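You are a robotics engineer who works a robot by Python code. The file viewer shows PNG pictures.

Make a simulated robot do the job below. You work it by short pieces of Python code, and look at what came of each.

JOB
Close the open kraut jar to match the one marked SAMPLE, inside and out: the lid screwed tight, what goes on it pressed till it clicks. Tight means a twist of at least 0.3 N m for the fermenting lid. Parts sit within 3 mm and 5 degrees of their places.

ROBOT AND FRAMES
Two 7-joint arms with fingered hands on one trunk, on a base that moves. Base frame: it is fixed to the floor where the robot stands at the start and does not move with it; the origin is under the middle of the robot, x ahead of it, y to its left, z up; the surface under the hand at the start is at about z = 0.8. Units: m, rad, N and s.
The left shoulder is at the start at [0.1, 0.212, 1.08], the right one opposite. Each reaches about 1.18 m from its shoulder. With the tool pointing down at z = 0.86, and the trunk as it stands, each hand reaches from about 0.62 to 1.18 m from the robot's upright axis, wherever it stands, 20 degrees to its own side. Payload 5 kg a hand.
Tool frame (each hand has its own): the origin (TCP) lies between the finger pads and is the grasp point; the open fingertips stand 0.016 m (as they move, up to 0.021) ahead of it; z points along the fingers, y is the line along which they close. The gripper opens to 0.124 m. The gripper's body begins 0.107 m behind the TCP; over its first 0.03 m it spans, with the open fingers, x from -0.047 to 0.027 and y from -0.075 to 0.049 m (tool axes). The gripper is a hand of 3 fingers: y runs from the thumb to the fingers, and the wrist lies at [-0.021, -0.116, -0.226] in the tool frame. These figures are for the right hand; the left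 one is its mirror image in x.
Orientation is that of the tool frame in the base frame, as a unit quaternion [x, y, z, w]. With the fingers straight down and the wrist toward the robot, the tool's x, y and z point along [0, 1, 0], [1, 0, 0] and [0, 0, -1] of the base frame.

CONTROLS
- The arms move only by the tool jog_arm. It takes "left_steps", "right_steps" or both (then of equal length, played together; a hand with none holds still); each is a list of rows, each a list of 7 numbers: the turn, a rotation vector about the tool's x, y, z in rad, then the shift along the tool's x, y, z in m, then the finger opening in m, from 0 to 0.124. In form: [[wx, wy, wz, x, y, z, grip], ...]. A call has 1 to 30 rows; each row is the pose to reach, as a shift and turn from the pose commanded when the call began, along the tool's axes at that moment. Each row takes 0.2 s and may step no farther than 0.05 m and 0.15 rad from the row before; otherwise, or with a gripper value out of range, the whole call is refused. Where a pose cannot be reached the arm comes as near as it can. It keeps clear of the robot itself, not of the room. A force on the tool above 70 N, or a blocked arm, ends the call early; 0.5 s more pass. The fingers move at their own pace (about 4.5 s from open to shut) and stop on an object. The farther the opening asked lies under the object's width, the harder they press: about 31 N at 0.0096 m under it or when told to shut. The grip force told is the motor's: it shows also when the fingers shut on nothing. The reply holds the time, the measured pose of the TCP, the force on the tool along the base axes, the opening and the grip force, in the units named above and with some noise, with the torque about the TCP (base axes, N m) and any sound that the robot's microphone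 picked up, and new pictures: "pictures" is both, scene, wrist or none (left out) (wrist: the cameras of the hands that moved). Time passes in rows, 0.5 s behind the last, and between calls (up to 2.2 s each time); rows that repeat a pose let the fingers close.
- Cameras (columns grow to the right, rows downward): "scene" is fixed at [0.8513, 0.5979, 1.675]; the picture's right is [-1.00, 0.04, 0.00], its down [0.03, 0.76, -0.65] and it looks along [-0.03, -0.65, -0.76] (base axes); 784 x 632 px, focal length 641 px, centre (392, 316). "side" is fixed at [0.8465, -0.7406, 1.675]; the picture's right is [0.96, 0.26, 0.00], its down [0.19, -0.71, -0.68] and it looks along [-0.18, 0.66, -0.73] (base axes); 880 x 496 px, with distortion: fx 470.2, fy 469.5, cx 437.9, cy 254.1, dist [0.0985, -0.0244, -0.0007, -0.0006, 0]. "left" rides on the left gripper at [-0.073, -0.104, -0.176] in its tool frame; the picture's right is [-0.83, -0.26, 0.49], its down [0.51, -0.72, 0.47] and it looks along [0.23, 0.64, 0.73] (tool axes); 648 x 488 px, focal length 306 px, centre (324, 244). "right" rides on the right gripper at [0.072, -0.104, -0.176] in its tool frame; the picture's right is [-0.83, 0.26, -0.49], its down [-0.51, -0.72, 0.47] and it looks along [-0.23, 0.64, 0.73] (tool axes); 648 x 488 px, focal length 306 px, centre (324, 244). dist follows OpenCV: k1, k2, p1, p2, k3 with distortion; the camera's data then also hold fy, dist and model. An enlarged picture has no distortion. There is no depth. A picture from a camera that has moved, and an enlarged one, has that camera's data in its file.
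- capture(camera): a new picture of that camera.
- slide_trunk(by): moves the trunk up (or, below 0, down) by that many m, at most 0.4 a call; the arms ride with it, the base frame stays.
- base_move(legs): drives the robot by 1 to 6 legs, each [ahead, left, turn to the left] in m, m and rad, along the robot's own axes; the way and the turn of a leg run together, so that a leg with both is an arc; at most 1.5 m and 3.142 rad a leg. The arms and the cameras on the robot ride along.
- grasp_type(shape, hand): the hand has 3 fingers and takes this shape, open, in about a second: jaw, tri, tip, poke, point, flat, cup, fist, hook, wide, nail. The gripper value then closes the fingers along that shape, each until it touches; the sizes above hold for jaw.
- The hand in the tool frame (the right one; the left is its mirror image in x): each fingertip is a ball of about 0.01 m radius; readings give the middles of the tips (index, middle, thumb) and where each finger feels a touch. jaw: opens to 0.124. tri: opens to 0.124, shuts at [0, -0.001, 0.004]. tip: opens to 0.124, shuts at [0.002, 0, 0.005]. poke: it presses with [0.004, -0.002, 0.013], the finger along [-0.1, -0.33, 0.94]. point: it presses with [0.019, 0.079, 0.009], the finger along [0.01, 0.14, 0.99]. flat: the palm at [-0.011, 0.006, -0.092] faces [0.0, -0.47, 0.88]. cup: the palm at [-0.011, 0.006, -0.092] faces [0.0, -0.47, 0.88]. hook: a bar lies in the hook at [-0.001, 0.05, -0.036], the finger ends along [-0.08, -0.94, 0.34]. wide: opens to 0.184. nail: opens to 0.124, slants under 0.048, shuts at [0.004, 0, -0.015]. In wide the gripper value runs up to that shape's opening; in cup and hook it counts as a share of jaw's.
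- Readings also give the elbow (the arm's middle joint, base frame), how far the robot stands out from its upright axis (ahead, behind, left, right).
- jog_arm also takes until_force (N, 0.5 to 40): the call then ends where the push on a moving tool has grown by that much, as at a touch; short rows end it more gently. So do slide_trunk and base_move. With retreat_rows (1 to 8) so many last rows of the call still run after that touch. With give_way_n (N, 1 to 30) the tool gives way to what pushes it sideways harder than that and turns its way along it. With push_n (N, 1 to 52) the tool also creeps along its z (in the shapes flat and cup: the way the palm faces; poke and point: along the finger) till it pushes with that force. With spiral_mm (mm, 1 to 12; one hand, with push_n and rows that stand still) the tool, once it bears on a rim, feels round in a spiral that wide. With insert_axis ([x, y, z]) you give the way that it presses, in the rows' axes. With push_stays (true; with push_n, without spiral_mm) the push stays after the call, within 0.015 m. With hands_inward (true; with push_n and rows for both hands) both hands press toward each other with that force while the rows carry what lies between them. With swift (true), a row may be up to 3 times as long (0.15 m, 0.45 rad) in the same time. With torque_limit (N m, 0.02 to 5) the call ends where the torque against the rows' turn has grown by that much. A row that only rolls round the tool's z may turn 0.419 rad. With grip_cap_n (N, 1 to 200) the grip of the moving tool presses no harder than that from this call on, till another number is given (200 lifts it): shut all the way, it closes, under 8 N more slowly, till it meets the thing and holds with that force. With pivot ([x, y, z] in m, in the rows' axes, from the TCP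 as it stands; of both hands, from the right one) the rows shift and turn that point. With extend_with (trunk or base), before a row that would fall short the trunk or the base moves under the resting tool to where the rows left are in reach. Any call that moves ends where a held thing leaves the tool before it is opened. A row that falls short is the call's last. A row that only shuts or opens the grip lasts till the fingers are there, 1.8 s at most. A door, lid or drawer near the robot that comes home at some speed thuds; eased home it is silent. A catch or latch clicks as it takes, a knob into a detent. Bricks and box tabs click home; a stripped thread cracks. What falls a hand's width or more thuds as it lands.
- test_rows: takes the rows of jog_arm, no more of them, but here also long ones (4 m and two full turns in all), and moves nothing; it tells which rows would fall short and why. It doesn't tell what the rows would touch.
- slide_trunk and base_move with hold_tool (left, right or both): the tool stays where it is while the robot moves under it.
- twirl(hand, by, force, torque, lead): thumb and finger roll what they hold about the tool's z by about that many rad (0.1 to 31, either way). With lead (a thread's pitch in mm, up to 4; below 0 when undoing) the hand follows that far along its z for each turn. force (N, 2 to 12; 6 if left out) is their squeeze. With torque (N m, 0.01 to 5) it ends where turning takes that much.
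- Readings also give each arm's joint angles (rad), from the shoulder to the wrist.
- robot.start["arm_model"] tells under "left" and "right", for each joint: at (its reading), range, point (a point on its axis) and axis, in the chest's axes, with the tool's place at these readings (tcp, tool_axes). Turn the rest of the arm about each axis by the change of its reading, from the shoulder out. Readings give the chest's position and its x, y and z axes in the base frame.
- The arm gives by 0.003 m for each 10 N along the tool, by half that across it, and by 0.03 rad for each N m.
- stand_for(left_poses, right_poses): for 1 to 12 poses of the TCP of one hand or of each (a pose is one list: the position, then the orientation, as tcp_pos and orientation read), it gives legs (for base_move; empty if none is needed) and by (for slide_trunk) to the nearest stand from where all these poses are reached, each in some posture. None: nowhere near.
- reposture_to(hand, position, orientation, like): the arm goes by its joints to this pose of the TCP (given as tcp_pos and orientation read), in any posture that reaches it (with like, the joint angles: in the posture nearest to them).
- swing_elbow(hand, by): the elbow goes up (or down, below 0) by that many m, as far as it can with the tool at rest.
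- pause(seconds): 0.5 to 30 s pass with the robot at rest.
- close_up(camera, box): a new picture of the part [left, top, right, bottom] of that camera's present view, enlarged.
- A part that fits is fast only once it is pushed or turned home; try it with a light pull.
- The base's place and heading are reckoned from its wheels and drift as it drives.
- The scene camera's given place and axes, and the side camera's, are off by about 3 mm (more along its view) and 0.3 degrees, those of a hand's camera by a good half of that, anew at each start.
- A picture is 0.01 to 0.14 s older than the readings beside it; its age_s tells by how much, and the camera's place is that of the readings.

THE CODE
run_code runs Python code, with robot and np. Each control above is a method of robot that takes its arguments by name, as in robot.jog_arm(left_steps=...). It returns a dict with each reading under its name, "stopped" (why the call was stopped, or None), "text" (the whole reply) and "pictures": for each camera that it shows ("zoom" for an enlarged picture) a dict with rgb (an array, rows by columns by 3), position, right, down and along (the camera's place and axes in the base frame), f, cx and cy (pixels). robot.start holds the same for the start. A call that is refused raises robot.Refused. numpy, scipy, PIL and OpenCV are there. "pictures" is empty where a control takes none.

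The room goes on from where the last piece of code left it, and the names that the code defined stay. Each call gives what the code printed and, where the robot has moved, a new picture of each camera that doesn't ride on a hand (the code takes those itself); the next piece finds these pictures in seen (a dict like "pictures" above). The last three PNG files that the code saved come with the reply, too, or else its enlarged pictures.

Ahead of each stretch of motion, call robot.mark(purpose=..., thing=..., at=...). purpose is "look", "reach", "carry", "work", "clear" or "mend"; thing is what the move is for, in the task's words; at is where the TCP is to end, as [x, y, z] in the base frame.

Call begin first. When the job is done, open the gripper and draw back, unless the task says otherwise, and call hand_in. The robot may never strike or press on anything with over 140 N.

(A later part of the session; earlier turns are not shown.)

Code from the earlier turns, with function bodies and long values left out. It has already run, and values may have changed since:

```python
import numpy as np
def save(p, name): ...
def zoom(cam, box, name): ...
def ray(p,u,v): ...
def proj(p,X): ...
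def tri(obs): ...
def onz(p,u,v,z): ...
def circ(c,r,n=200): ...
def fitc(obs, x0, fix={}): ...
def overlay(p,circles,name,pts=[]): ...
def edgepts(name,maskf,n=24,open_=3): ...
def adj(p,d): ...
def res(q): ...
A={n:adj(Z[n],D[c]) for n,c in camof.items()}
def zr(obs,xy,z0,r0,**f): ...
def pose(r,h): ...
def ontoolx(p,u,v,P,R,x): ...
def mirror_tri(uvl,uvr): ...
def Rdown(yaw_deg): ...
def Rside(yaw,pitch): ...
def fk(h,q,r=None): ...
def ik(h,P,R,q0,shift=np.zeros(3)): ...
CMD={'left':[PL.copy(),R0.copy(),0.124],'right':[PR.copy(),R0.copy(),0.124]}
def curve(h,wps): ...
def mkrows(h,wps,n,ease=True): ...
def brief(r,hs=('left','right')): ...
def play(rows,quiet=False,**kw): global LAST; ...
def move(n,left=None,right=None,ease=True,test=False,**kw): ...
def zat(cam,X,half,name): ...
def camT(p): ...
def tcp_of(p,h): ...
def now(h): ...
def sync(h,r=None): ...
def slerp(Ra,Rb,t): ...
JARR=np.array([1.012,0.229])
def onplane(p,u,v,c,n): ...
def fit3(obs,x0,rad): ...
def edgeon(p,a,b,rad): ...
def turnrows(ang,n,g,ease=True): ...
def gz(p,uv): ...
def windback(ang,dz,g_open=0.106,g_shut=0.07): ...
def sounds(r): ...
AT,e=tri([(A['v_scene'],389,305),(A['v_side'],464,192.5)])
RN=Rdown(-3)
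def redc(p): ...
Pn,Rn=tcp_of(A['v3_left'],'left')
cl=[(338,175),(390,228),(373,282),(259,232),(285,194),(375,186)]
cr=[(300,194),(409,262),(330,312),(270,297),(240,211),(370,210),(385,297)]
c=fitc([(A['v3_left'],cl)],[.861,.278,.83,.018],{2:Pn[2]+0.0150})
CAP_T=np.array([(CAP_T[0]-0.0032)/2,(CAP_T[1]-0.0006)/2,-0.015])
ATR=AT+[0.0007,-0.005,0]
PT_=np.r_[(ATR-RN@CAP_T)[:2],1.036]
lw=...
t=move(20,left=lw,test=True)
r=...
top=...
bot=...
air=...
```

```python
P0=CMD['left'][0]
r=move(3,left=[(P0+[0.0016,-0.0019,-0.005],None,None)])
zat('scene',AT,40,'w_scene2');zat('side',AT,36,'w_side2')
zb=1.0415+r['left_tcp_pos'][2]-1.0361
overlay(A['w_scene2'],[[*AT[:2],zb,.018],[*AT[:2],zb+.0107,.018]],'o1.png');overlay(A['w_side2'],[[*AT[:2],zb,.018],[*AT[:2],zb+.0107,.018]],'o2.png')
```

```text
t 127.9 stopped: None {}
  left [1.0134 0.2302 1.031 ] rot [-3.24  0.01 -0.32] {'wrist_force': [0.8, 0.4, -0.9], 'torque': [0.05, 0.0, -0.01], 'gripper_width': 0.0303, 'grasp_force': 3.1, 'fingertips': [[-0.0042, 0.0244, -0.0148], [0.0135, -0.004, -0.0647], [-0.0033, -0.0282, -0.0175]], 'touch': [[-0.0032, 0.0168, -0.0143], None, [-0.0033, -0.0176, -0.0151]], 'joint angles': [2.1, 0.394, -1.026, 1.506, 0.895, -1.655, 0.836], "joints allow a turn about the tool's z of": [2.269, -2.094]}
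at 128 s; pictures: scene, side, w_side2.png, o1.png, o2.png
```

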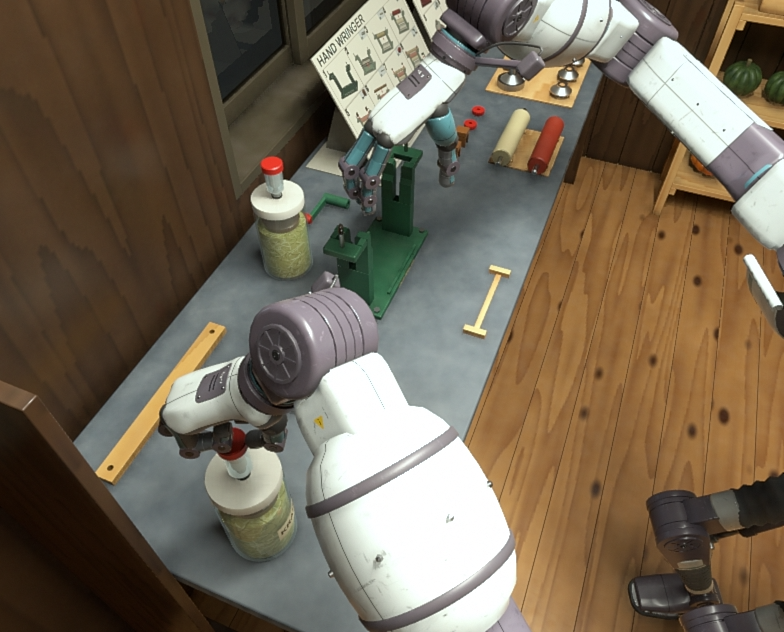

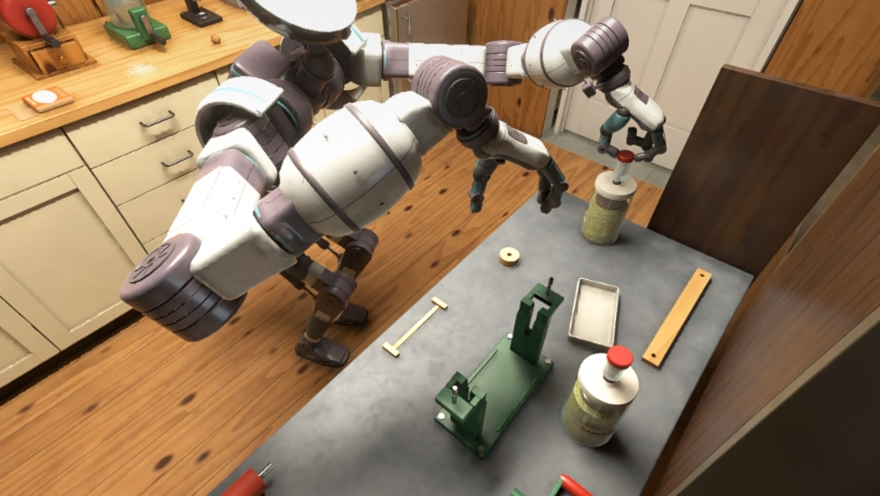

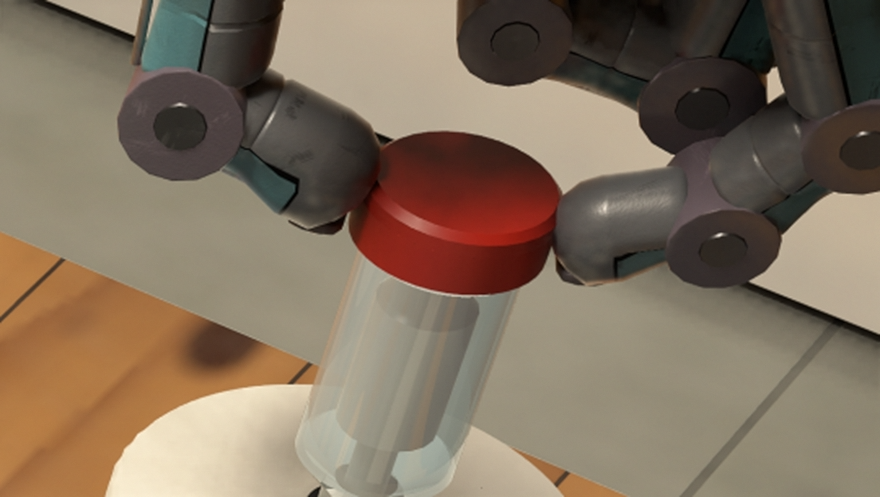

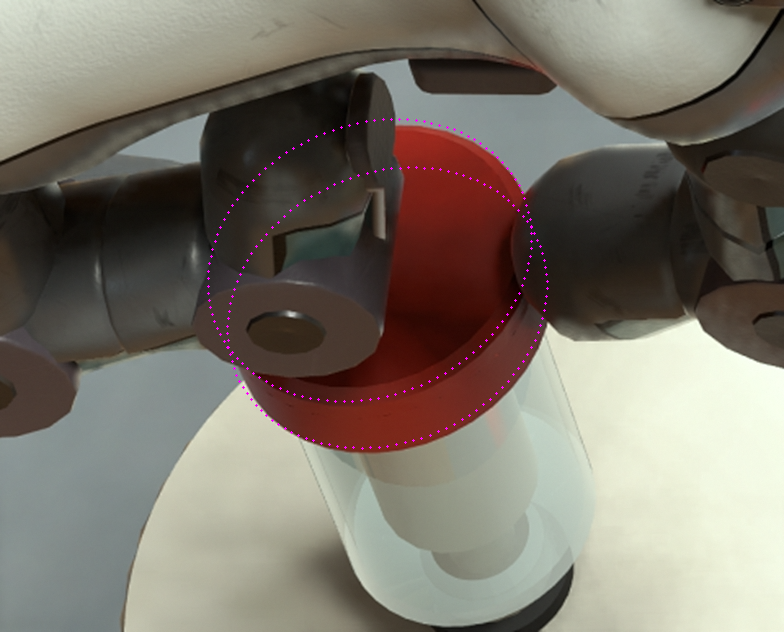

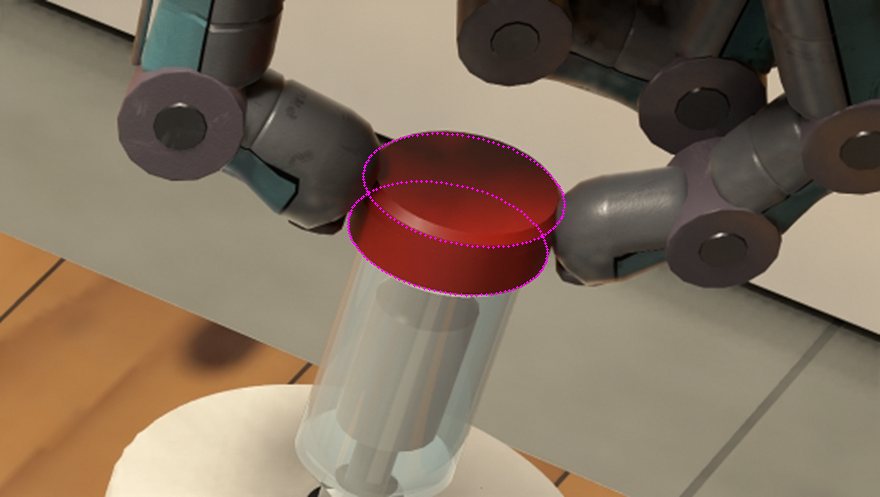

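```python
robot.mark(purpose='work',thing="the airlock's red cap, pressed on till it clicks",at=[1.0135,0.23,1.02])
P0=CMD['left'][0]
r=move(6,left=[(P0+[0,-0.0004,-0.002],None,None),(P0+[0,-0.0004,-0.013],None,None)],ease=False,until_force=3.0);sounds(r)
zat('right',ATR,50,'w_right2');zat('side',AT,36,'w_side2')
```

```text
t 129.9 stopped: stopped in row 6 (left hand): the force on the tool changed by as much as was asked; the commanded pose now lies on the row's line, as far along as the tool got {}
  left [1.0135 0.231  1.0216] rot [-3.16  0.01 -0.32] {'wrist_force': [1.6, 0.3, 1.0], 'torque': [0.01, 0.0, -0.01], 'gripper_width': 0.0304, 'grasp_force': 3.4, 'fingertips': [[-0.0042, 0.0244, -0.0148], [0.0135, -0.004, -0.0647], [-0.0036, -0.0269, -0.0161]], 'touch': [[-0.0023, 0.0166, -0.014], None, [-0.0032, -0.0178, -0.0163]], 'joint angles': [2.086, 0.396, -1.028, 1.517, 0.887, -1.649, 0.841], "joints allow a turn about the tool's z of": [2.269, -2.094]}
SOUND: []
at 130 s; pictures: scene, side, w_right2.png, w_side2.png
```

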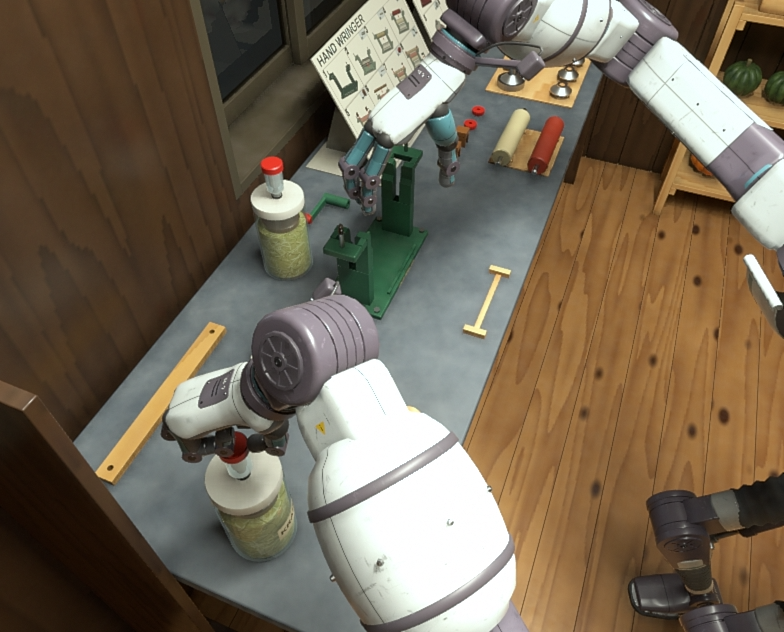

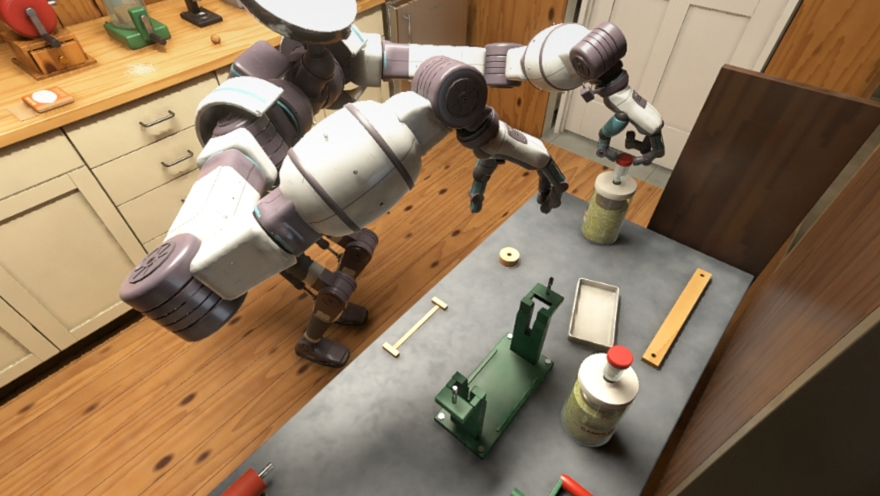

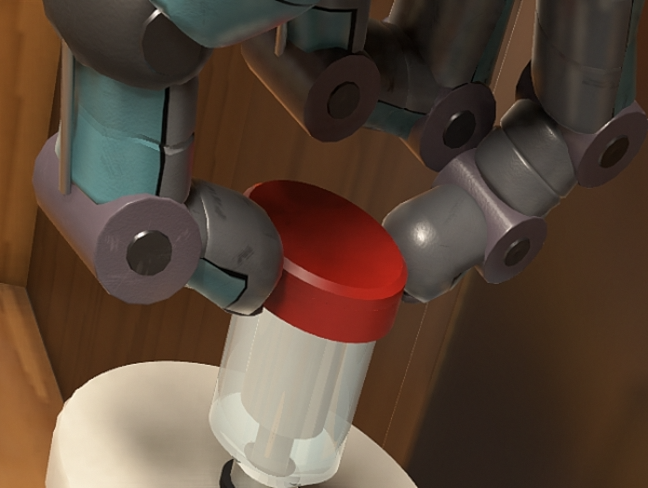

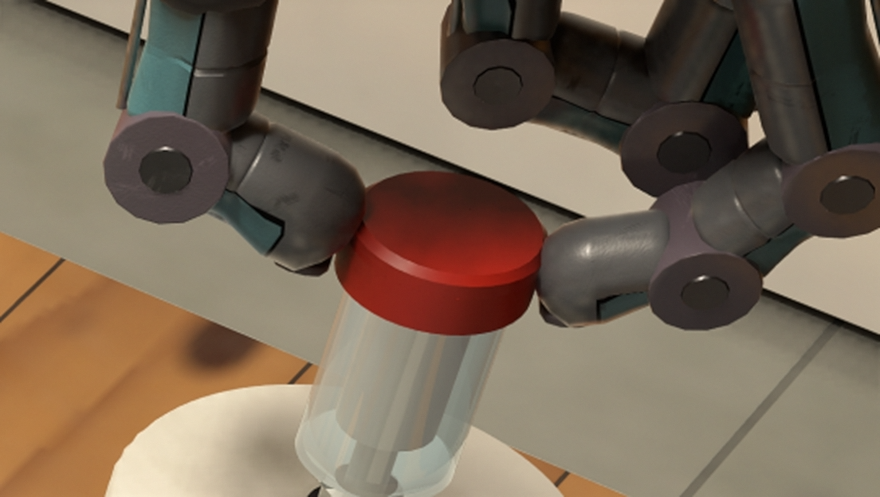

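```python
r=play({'left':[[0,0,0,0,0,0.001,0.0],[0,0,0,0,0,0.002,0.0],[0,0,0,0,0,0.002,0.0]]},grip_cap_n=20);sounds(r)
if r['left_grasp_force']>12 and not r.get('heard'):
    r=play({'left':[[0,0,0,0,0,0.0015*k,0.0] for k in(1,2,3,4,5,5)]});sounds(r)
zat('right',ATR,50,'w_right2');zat('side',AT,36,'w_side2')
```

```text
t 131.0 stopped: None {}
  left [1.0134 0.2295 1.0204] rot [-3.16  0.01 -0.32] {'wrist_force': [0.8, -0.5, 2.4], 'torque': [0.02, -0.01, 0.01], 'gripper_width': 0.0294, 'grasp_force': 20.0, 'fingertips': [[-0.0051, 0.0244, -0.0154], [0.0138, -0.0039, -0.0696], [-0.0025, -0.0267, -0.0171]], 'touch': [[-0.0022, 0.0168, -0.012], None, [-0.003, -0.0181, -0.0154]], 'joint angles': [2.084, 0.396, -1.028, 1.517, 0.885, -1.648, 0.841], "joints allow a turn about the tool's z of": [2.269, -2.094]}
SOUND: []
t 132.3 stopped: None {'heard': 'snap'}
  left [1.0136 0.2289 1.0187] rot [-3.33 -0.39 -0.42] {'wrist_force': [0.9, -1.1, 12.2], 'torque': [0.01, 0.01, -0.01], 'gripper_width': 0.0297, 'grasp_force': 20.0, 'fingertips': [[-0.0051, 0.0244, -0.0154], [0.0131, -0.003, -0.0711], [-0.0045, -0.026, -0.0177]], 'touch': [[-0.0011, 0.0188, -0.0111], None, [-0.0021, -0.0176, -0.0138]], 'joint angles': [2.079, 0.398, -1.026, 1.518, 0.88, -1.642, 0.843], "joints allow a turn about the tool's z of": [2.269, -2.094]}
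SOUND: ['heard: snap']
at 132 s; pictures: scene, side, w_right2.png, w_side2.png
```

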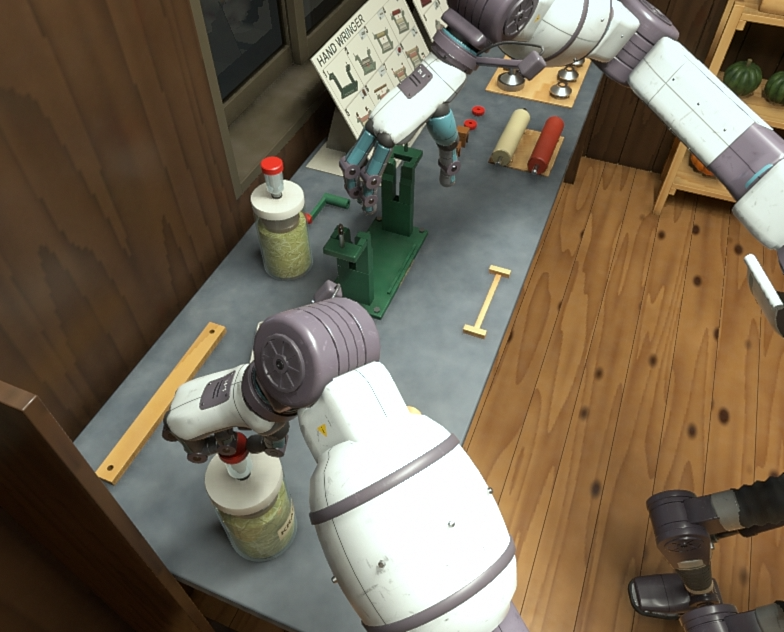

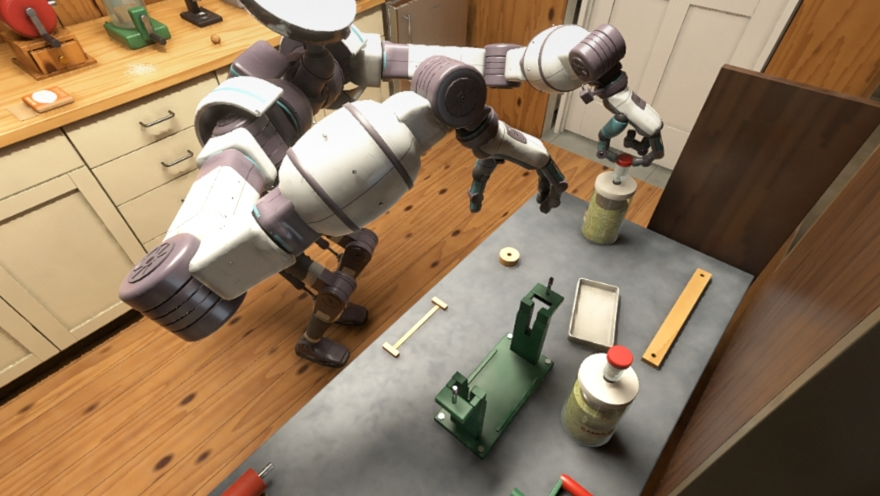

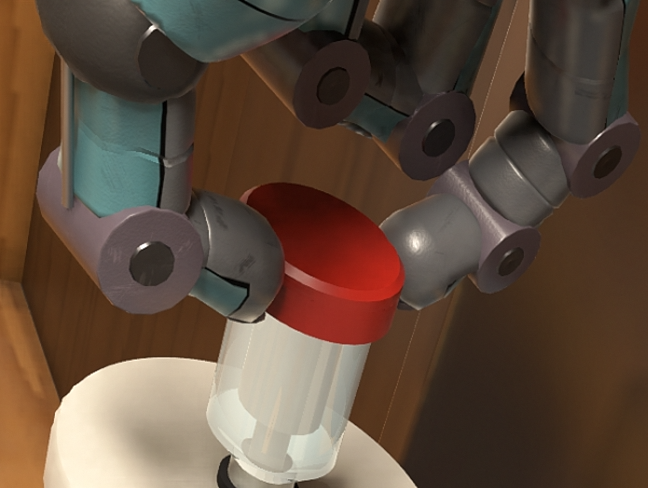

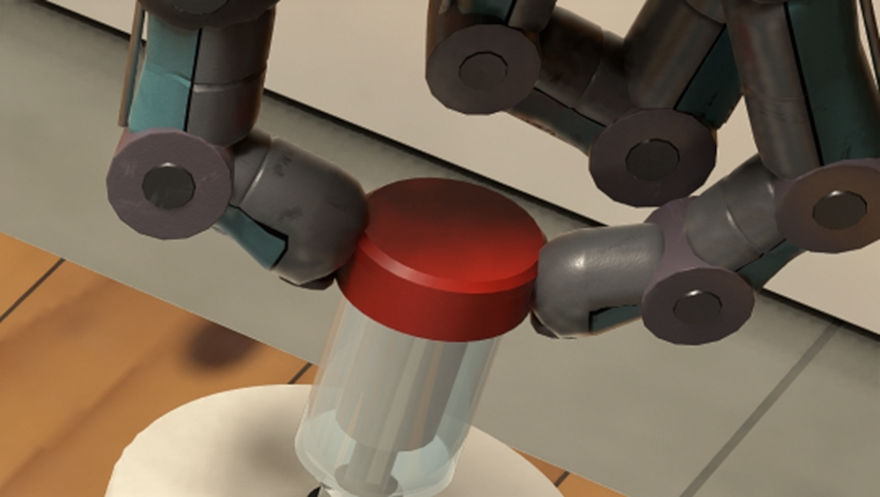

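```python
r=play({'left':[[0,0,0,0,0,-0.0098*k/4,0.0] for k in(1,2,3,4,4,4)]});sounds(r)
zat('right',ATR,50,'w_right2');zat('side',AT,36,'w_side2')
```

```text
t 133.7 stopped: None {'heard': 'pop'}
  left [1.0131 0.2303 1.0198] rot [-3.16 -0.07 -0.25] {'wrist_force': [-0.6, -0.4, 0.2], 'mean force': [0.1, -1.02, 0.02], 'torque': [0.0, 0.03, 0.0], 'gripper_width': 0.0291, 'grasp_force': 9.0, 'fingertips': [[-0.0051, 0.0244, -0.0154], [0.0131, -0.003, -0.0711], [-0.0039, -0.0261, -0.0164]], 'touch': [[-0.0018, 0.0173, -0.014], None, [-0.003, -0.0186, -0.0151]], 'joint angles': [2.082, 0.396, -1.025, 1.517, 0.885, -1.651, 0.84], "joints allow a turn about the tool's z of": [2.269, -2.094]}
SOUND: ['heard: pop']
at 134 s; pictures: scene, side, w_right2.png, w_side2.png
```

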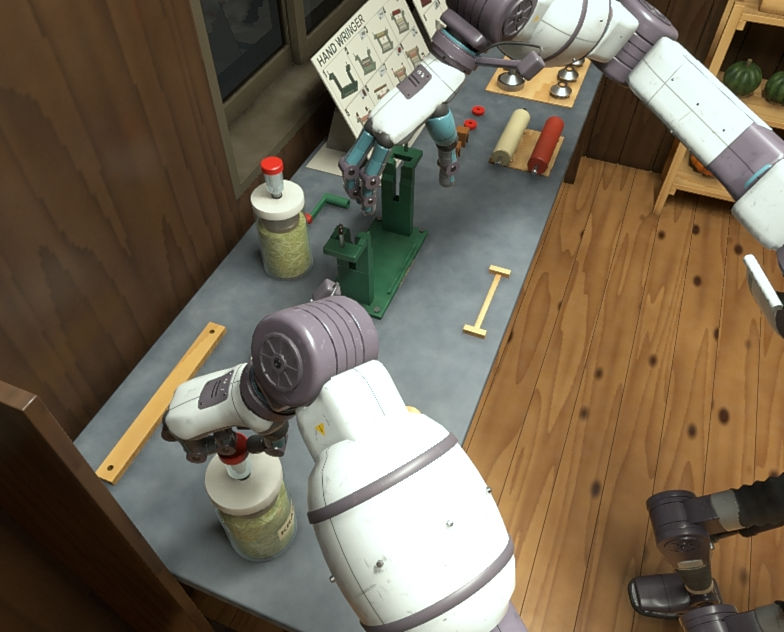

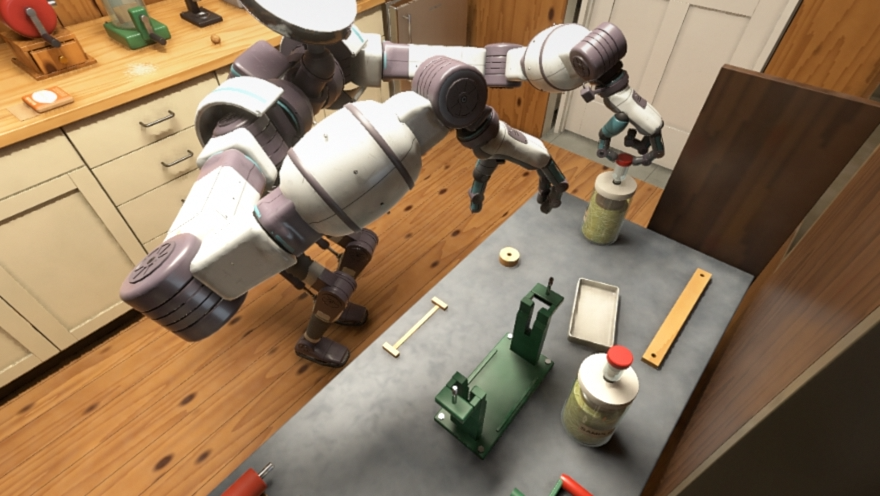

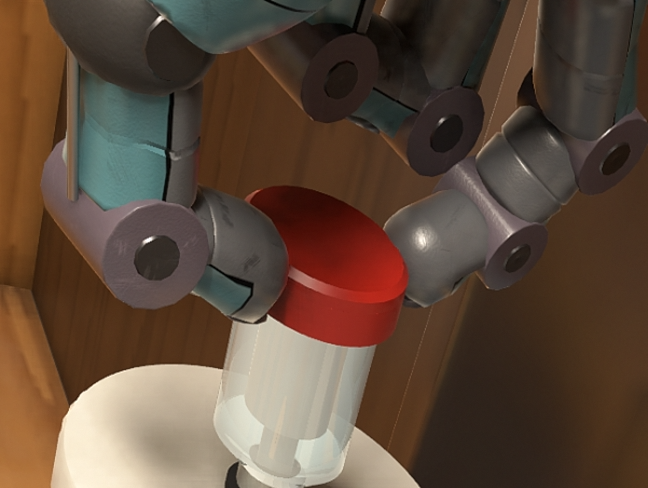

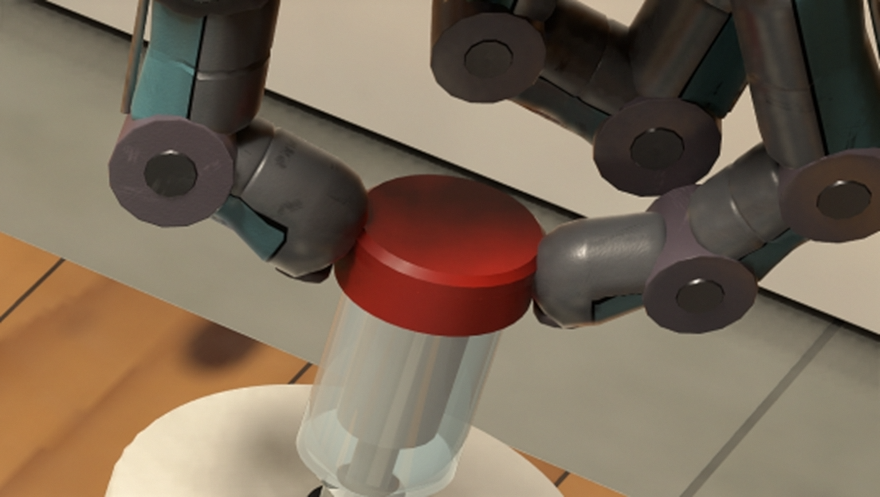

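```python
zat('side',[1.0114,.2328,1.005],36,'x_side');zat('right',[*JARR,1.005],45,'x_right');zat('left',[*JARR,1.0],110,'x_left')
```

```text
at 134 s; pictures: x_side.png, x_right.png, x_left.png
```

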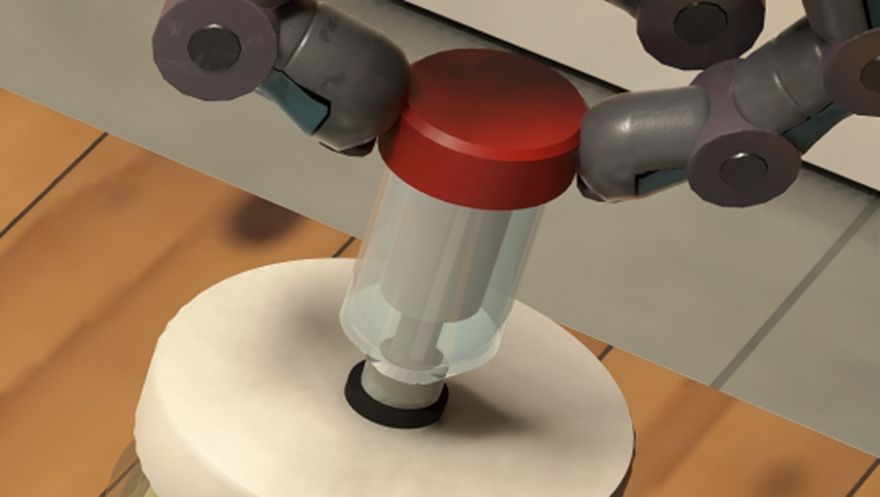

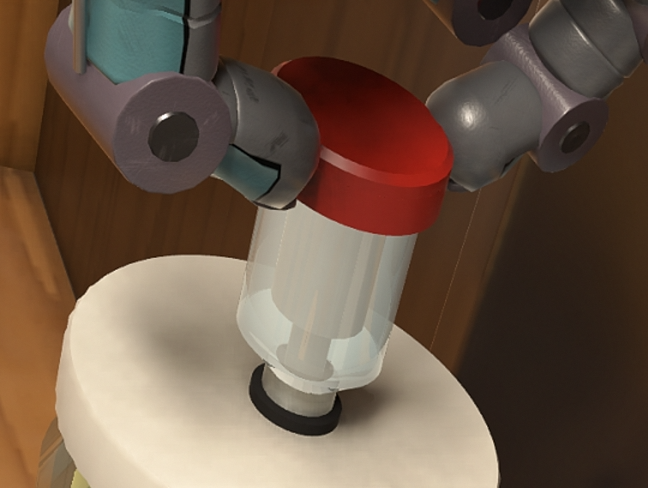

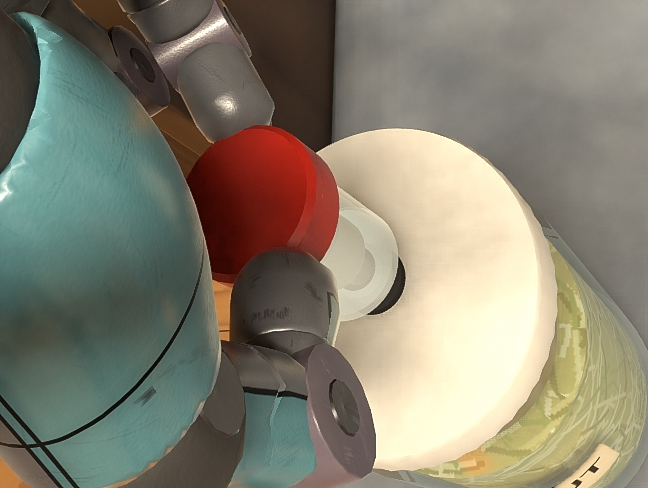

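```python
robot.mark(purpose='mend',thing="the airlock's red cap, lifted clear and pressed on again",at=[1.0135,0.2295,1.019])
r=play({'left':[[0,0,0,0,0,-z,0.0] for z in(0.002,0.005,0.008,0.0105)]},grip_cap_n=5);sounds(r)
zat('right',ATR,50,'w_right2');zat('side',AT,36,'w_side2');zat('scene',AT,40,'w_scene2')
```

```text
t 134.7 stopped: None {}
  left [1.0143 0.2293 1.0318] rot [-3.16 -0.07 -0.25] {'wrist_force': [0.0, 0.5, 0.5], 'torque': [-0.05, -0.03, 0.0], 'gripper_width': 0.0306, 'grasp_force': 2.6, 'fingertips': [[-0.0038, 0.0243, -0.0138], [0.0129, -0.0036, -0.0666], [-0.0027, -0.0271, -0.0164]], 'touch': [[-0.0027, 0.0169, -0.015], None, [-0.0015, -0.0178, -0.016]], 'joint angles': [2.096, 0.389, -1.016, 1.504, 0.89, -1.662, 0.833], "joints allow a turn about the tool's z of": [2.269, -2.094]}
SOUND: []
at 135 s; pictures: scene, side, w_right2.png, w_side2.png, w_scene2.png
```

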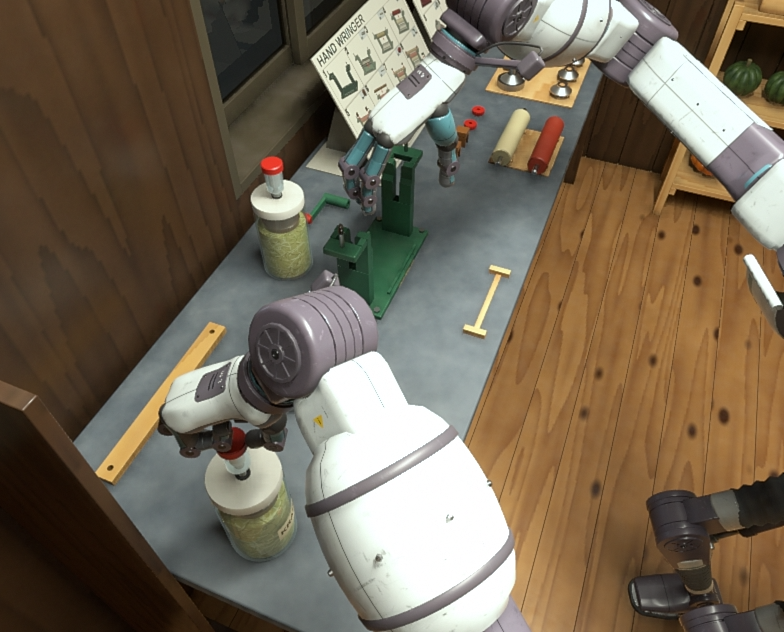

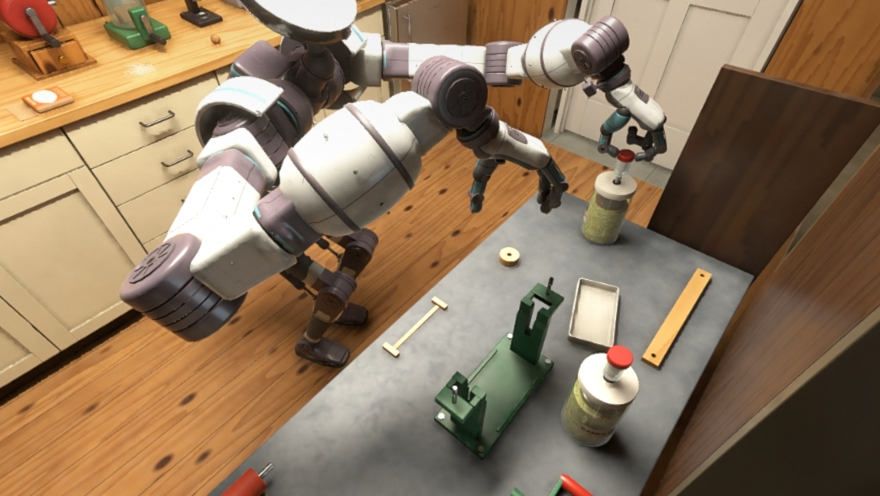

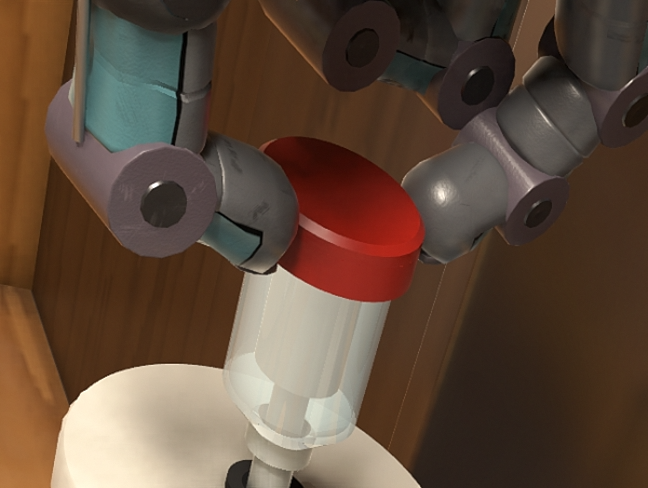

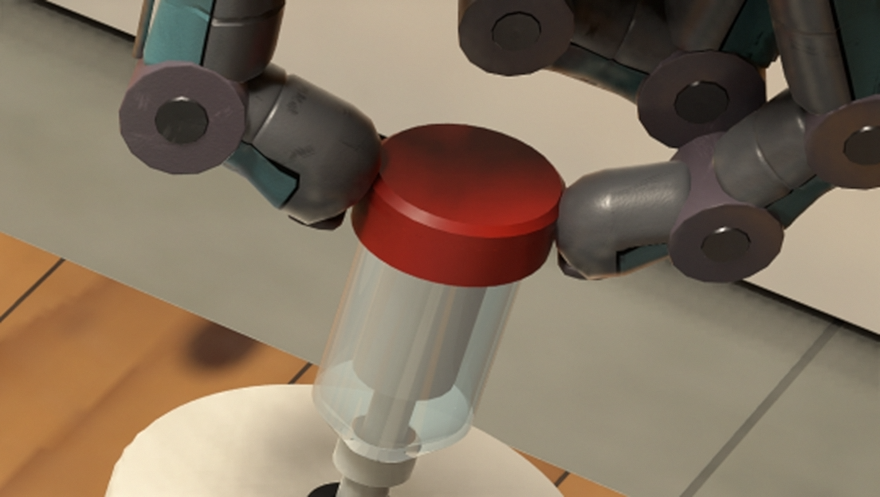

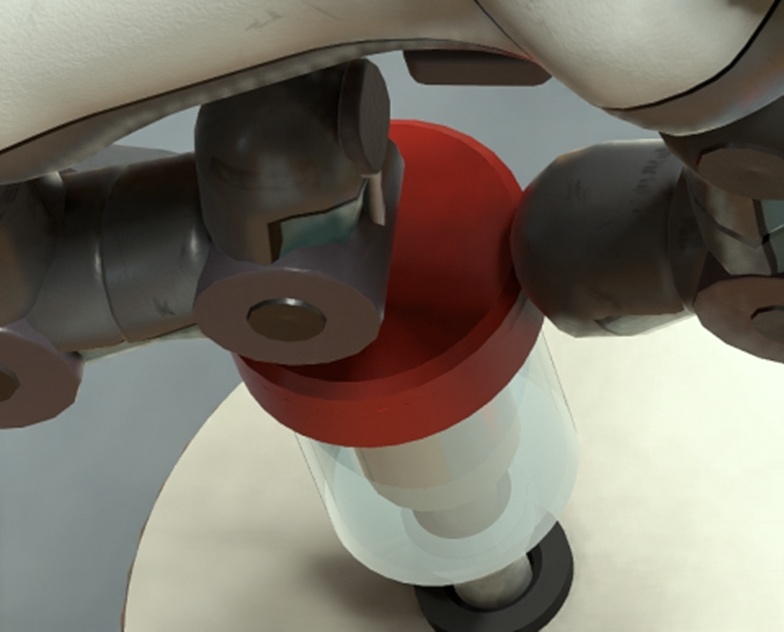

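```python
robot.mark(purpose='mend',thing="the airlock with its cap, pressed into the lid again",at=[1.0135,0.2295,1.019])
r=play({'left':[[0,0,0,0,0,z,0.0] for z in(0.002,0.005,0.008,0.0105,0.0125,0.0135,0.0135,0.0135)]});sounds(r)
zat('side',[1.0114,.2328,1.005],36,'x_side');zat('scene',AT,40,'w_scene2')
overlay(A['w_scene2'],[[*AT[:2],1.026,.018],[*AT[:2],1.0367,.018]],'o1.png');overlay(A['x_side'],[[*AT[:2],1.026,.018],[*AT[:2],1.0367,.018]],'o2.png')
```

```text
t 136.8 stopped: None {}
  left [1.013  0.2301 1.0197] rot [-3.24 -0.07 -0.25] {'wrist_force': [0.1, 0.4, 2.8], 'mean force': [-0.32, 0.12, 2.91], 'torque': [0.02, 0.04, 0.02], 'gripper_width': 0.0307, 'grasp_force': 4.6, 'fingertips': [[-0.003, 0.0247, -0.0154], [0.012, -0.0044, -0.068], [-0.0036, -0.0267, -0.0167]], 'touch': [[-0.0025, 0.0176, -0.0152], None, [-0.0031, -0.018, -0.0156]], 'joint angles': [2.079, 0.394, -1.019, 1.517, 0.878, -1.651, 0.838], "joints allow a turn about the tool's z of": [2.269, -2.094]}
SOUND: []
at 137 s; pictures: scene, side, w_scene2.png, o1.png, o2.png
```

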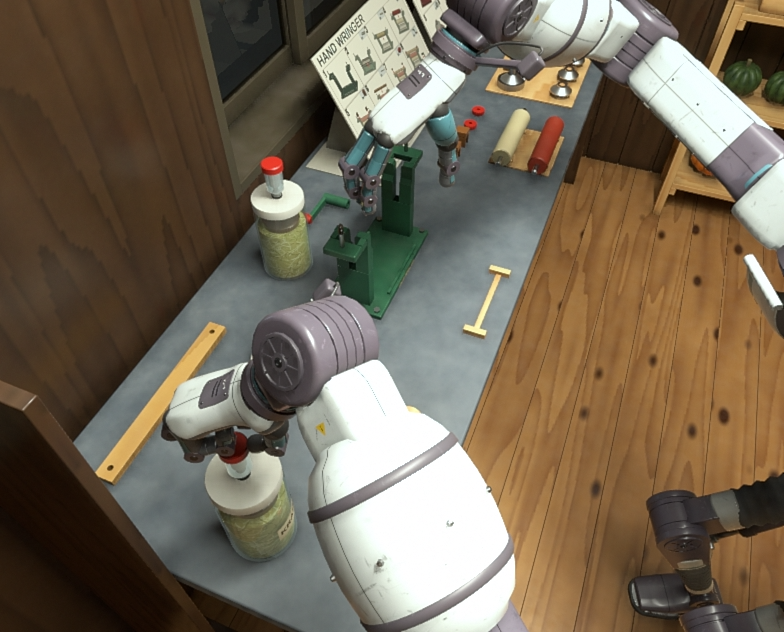

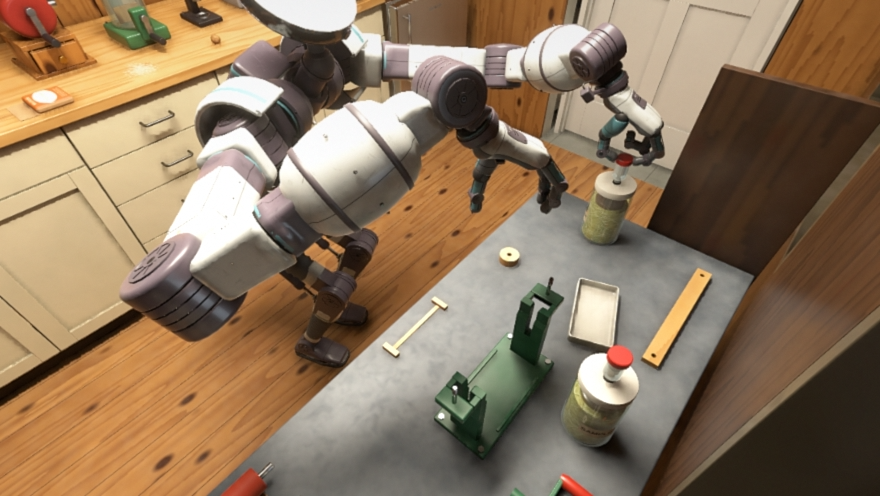

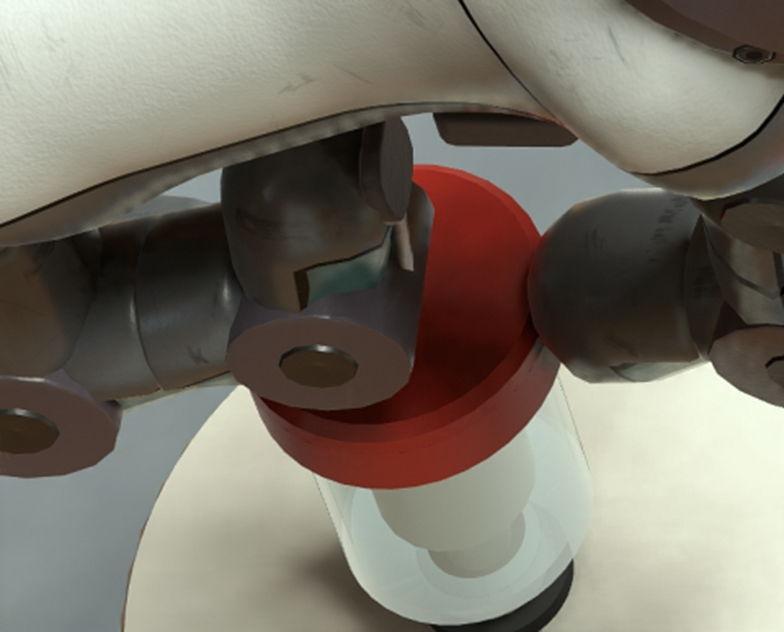

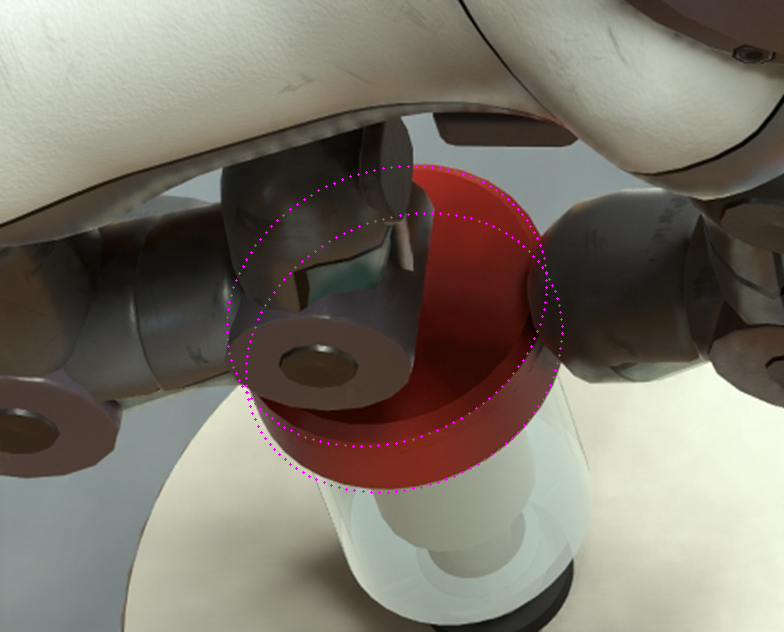

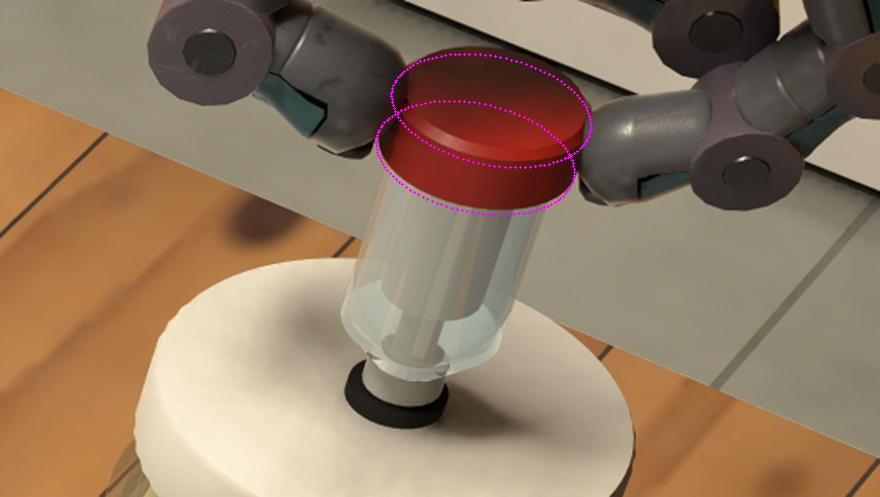

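```python
rows=[[0,0,0,0,0,0.0005,0.0],[0,0,0,0,0,0.001,0.0]]+[[0,0,0,-0.0005*k/5,0.0003*k/5,0.001+0.0015*k,0.0] for k in(1,2,3,4,5,5,5,5)]
r=play({'left':rows},grip_cap_n=20);sounds(r)
zat('side',[1.0114,.2328,1.005],36,'x_side');zat('right',[*JARR,1.005],45,'x_right')
```

```text
t 138.9 stopped: None {'heard': 'snap'}
  left [1.014  0.2288 1.017 ] rot [-3.32 -0.07 -0.41] {'wrist_force': [-0.4, -1.2, 11.8], 'mean force': [0.67, -1.24, 11.46], 'torque': [-0.03, 0.05, 0.02], 'gripper_width': 0.0291, 'grasp_force': 19.8, 'fingertips': [[-0.0041, 0.0242, -0.0154], [0.013, -0.0028, -0.0699], [-0.0029, -0.025, -0.0176]], 'touch': [[-0.0035, 0.0175, -0.0162], None, [-0.004, -0.0169, -0.0171]], 'joint angles': [2.07, 0.394, -1.019, 1.518, 0.874, -1.646, 0.838], "joints allow a turn about the tool's z of": [2.269, -2.094]}
SOUND: ['heard: snap']
at 139 s; pictures: scene, side, x_side.png, x_right.png
```

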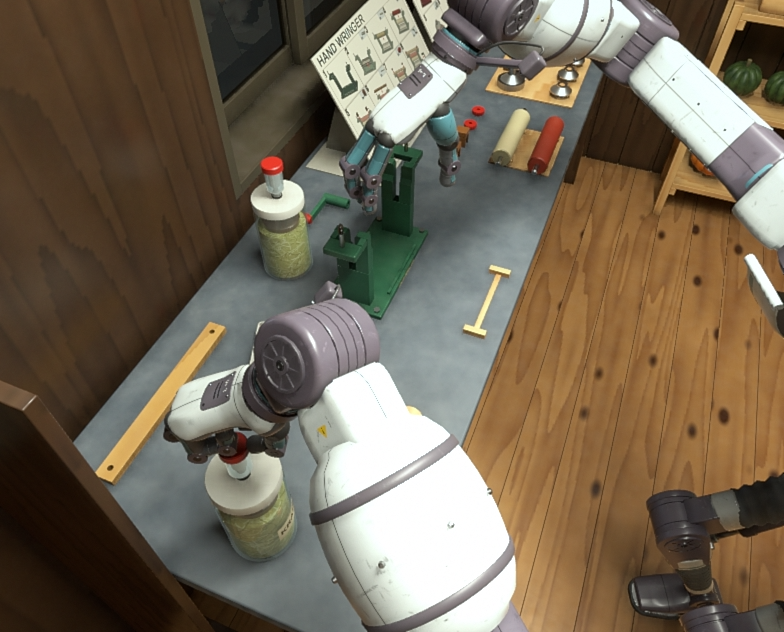

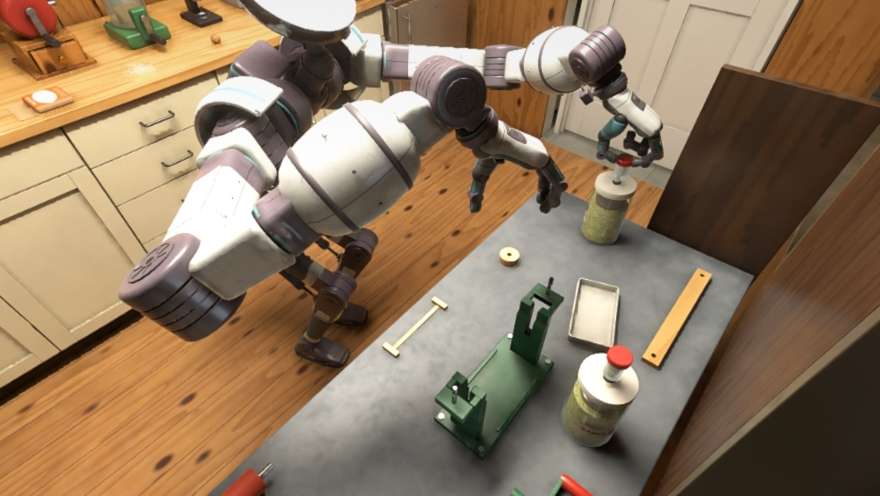

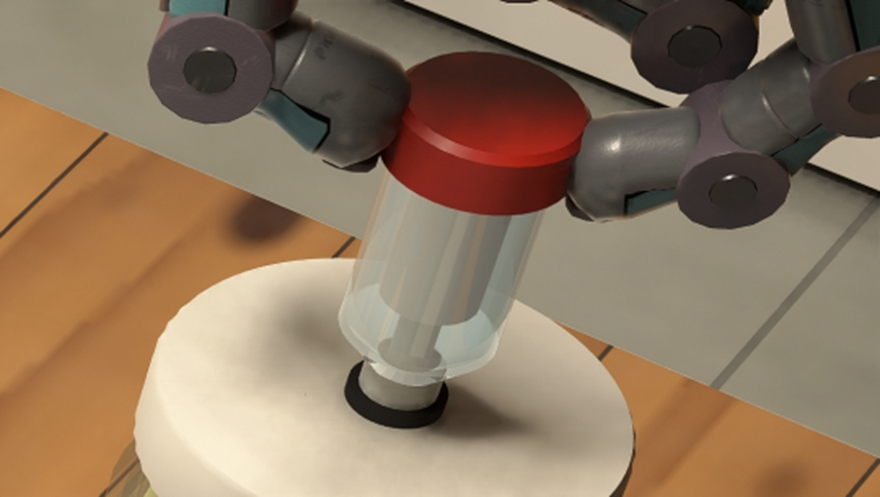

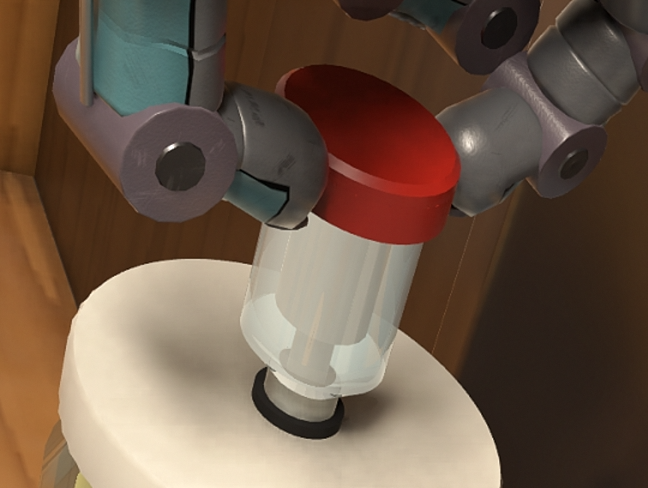

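```python
robot.mark(purpose='clear',thing="the closed kraut jar",at=[0.82,0.33,1.14])
r=play({'left':[[0,0,0,0,0,0,0.047]]});sounds(r)
zat('side',[1.0114,.2328,1.005],36,'x_side');zat('right',[*JARR,1.005],45,'x_right')
```

```text
t 141.3 stopped: None {}
  left [1.0132 0.2291 1.0176] rot [-3.32 -0.07 -0.41] {'wrist_force': [0.3, 0.3, 0.5], 'mean force': [-0.05, -0.16, 1.07], 'torque': [0.04, 0.01, -0.02], 'gripper_width': 0.0482, 'grasp_force': 0.0, 'fingertips': [[-0.0025, 0.0339, -0.0142], [0.0125, -0.004, -0.0577], [-0.0026, -0.0349, -0.0172]], 'joint angles': [2.073, 0.393, -1.016, 1.52, 0.874, -1.649, 0.838], "joints allow a turn about the tool's z of": [2.269, -2.094]}
SOUND: []
at 141 s; pictures: scene, side, x_side.png, x_right.png
```

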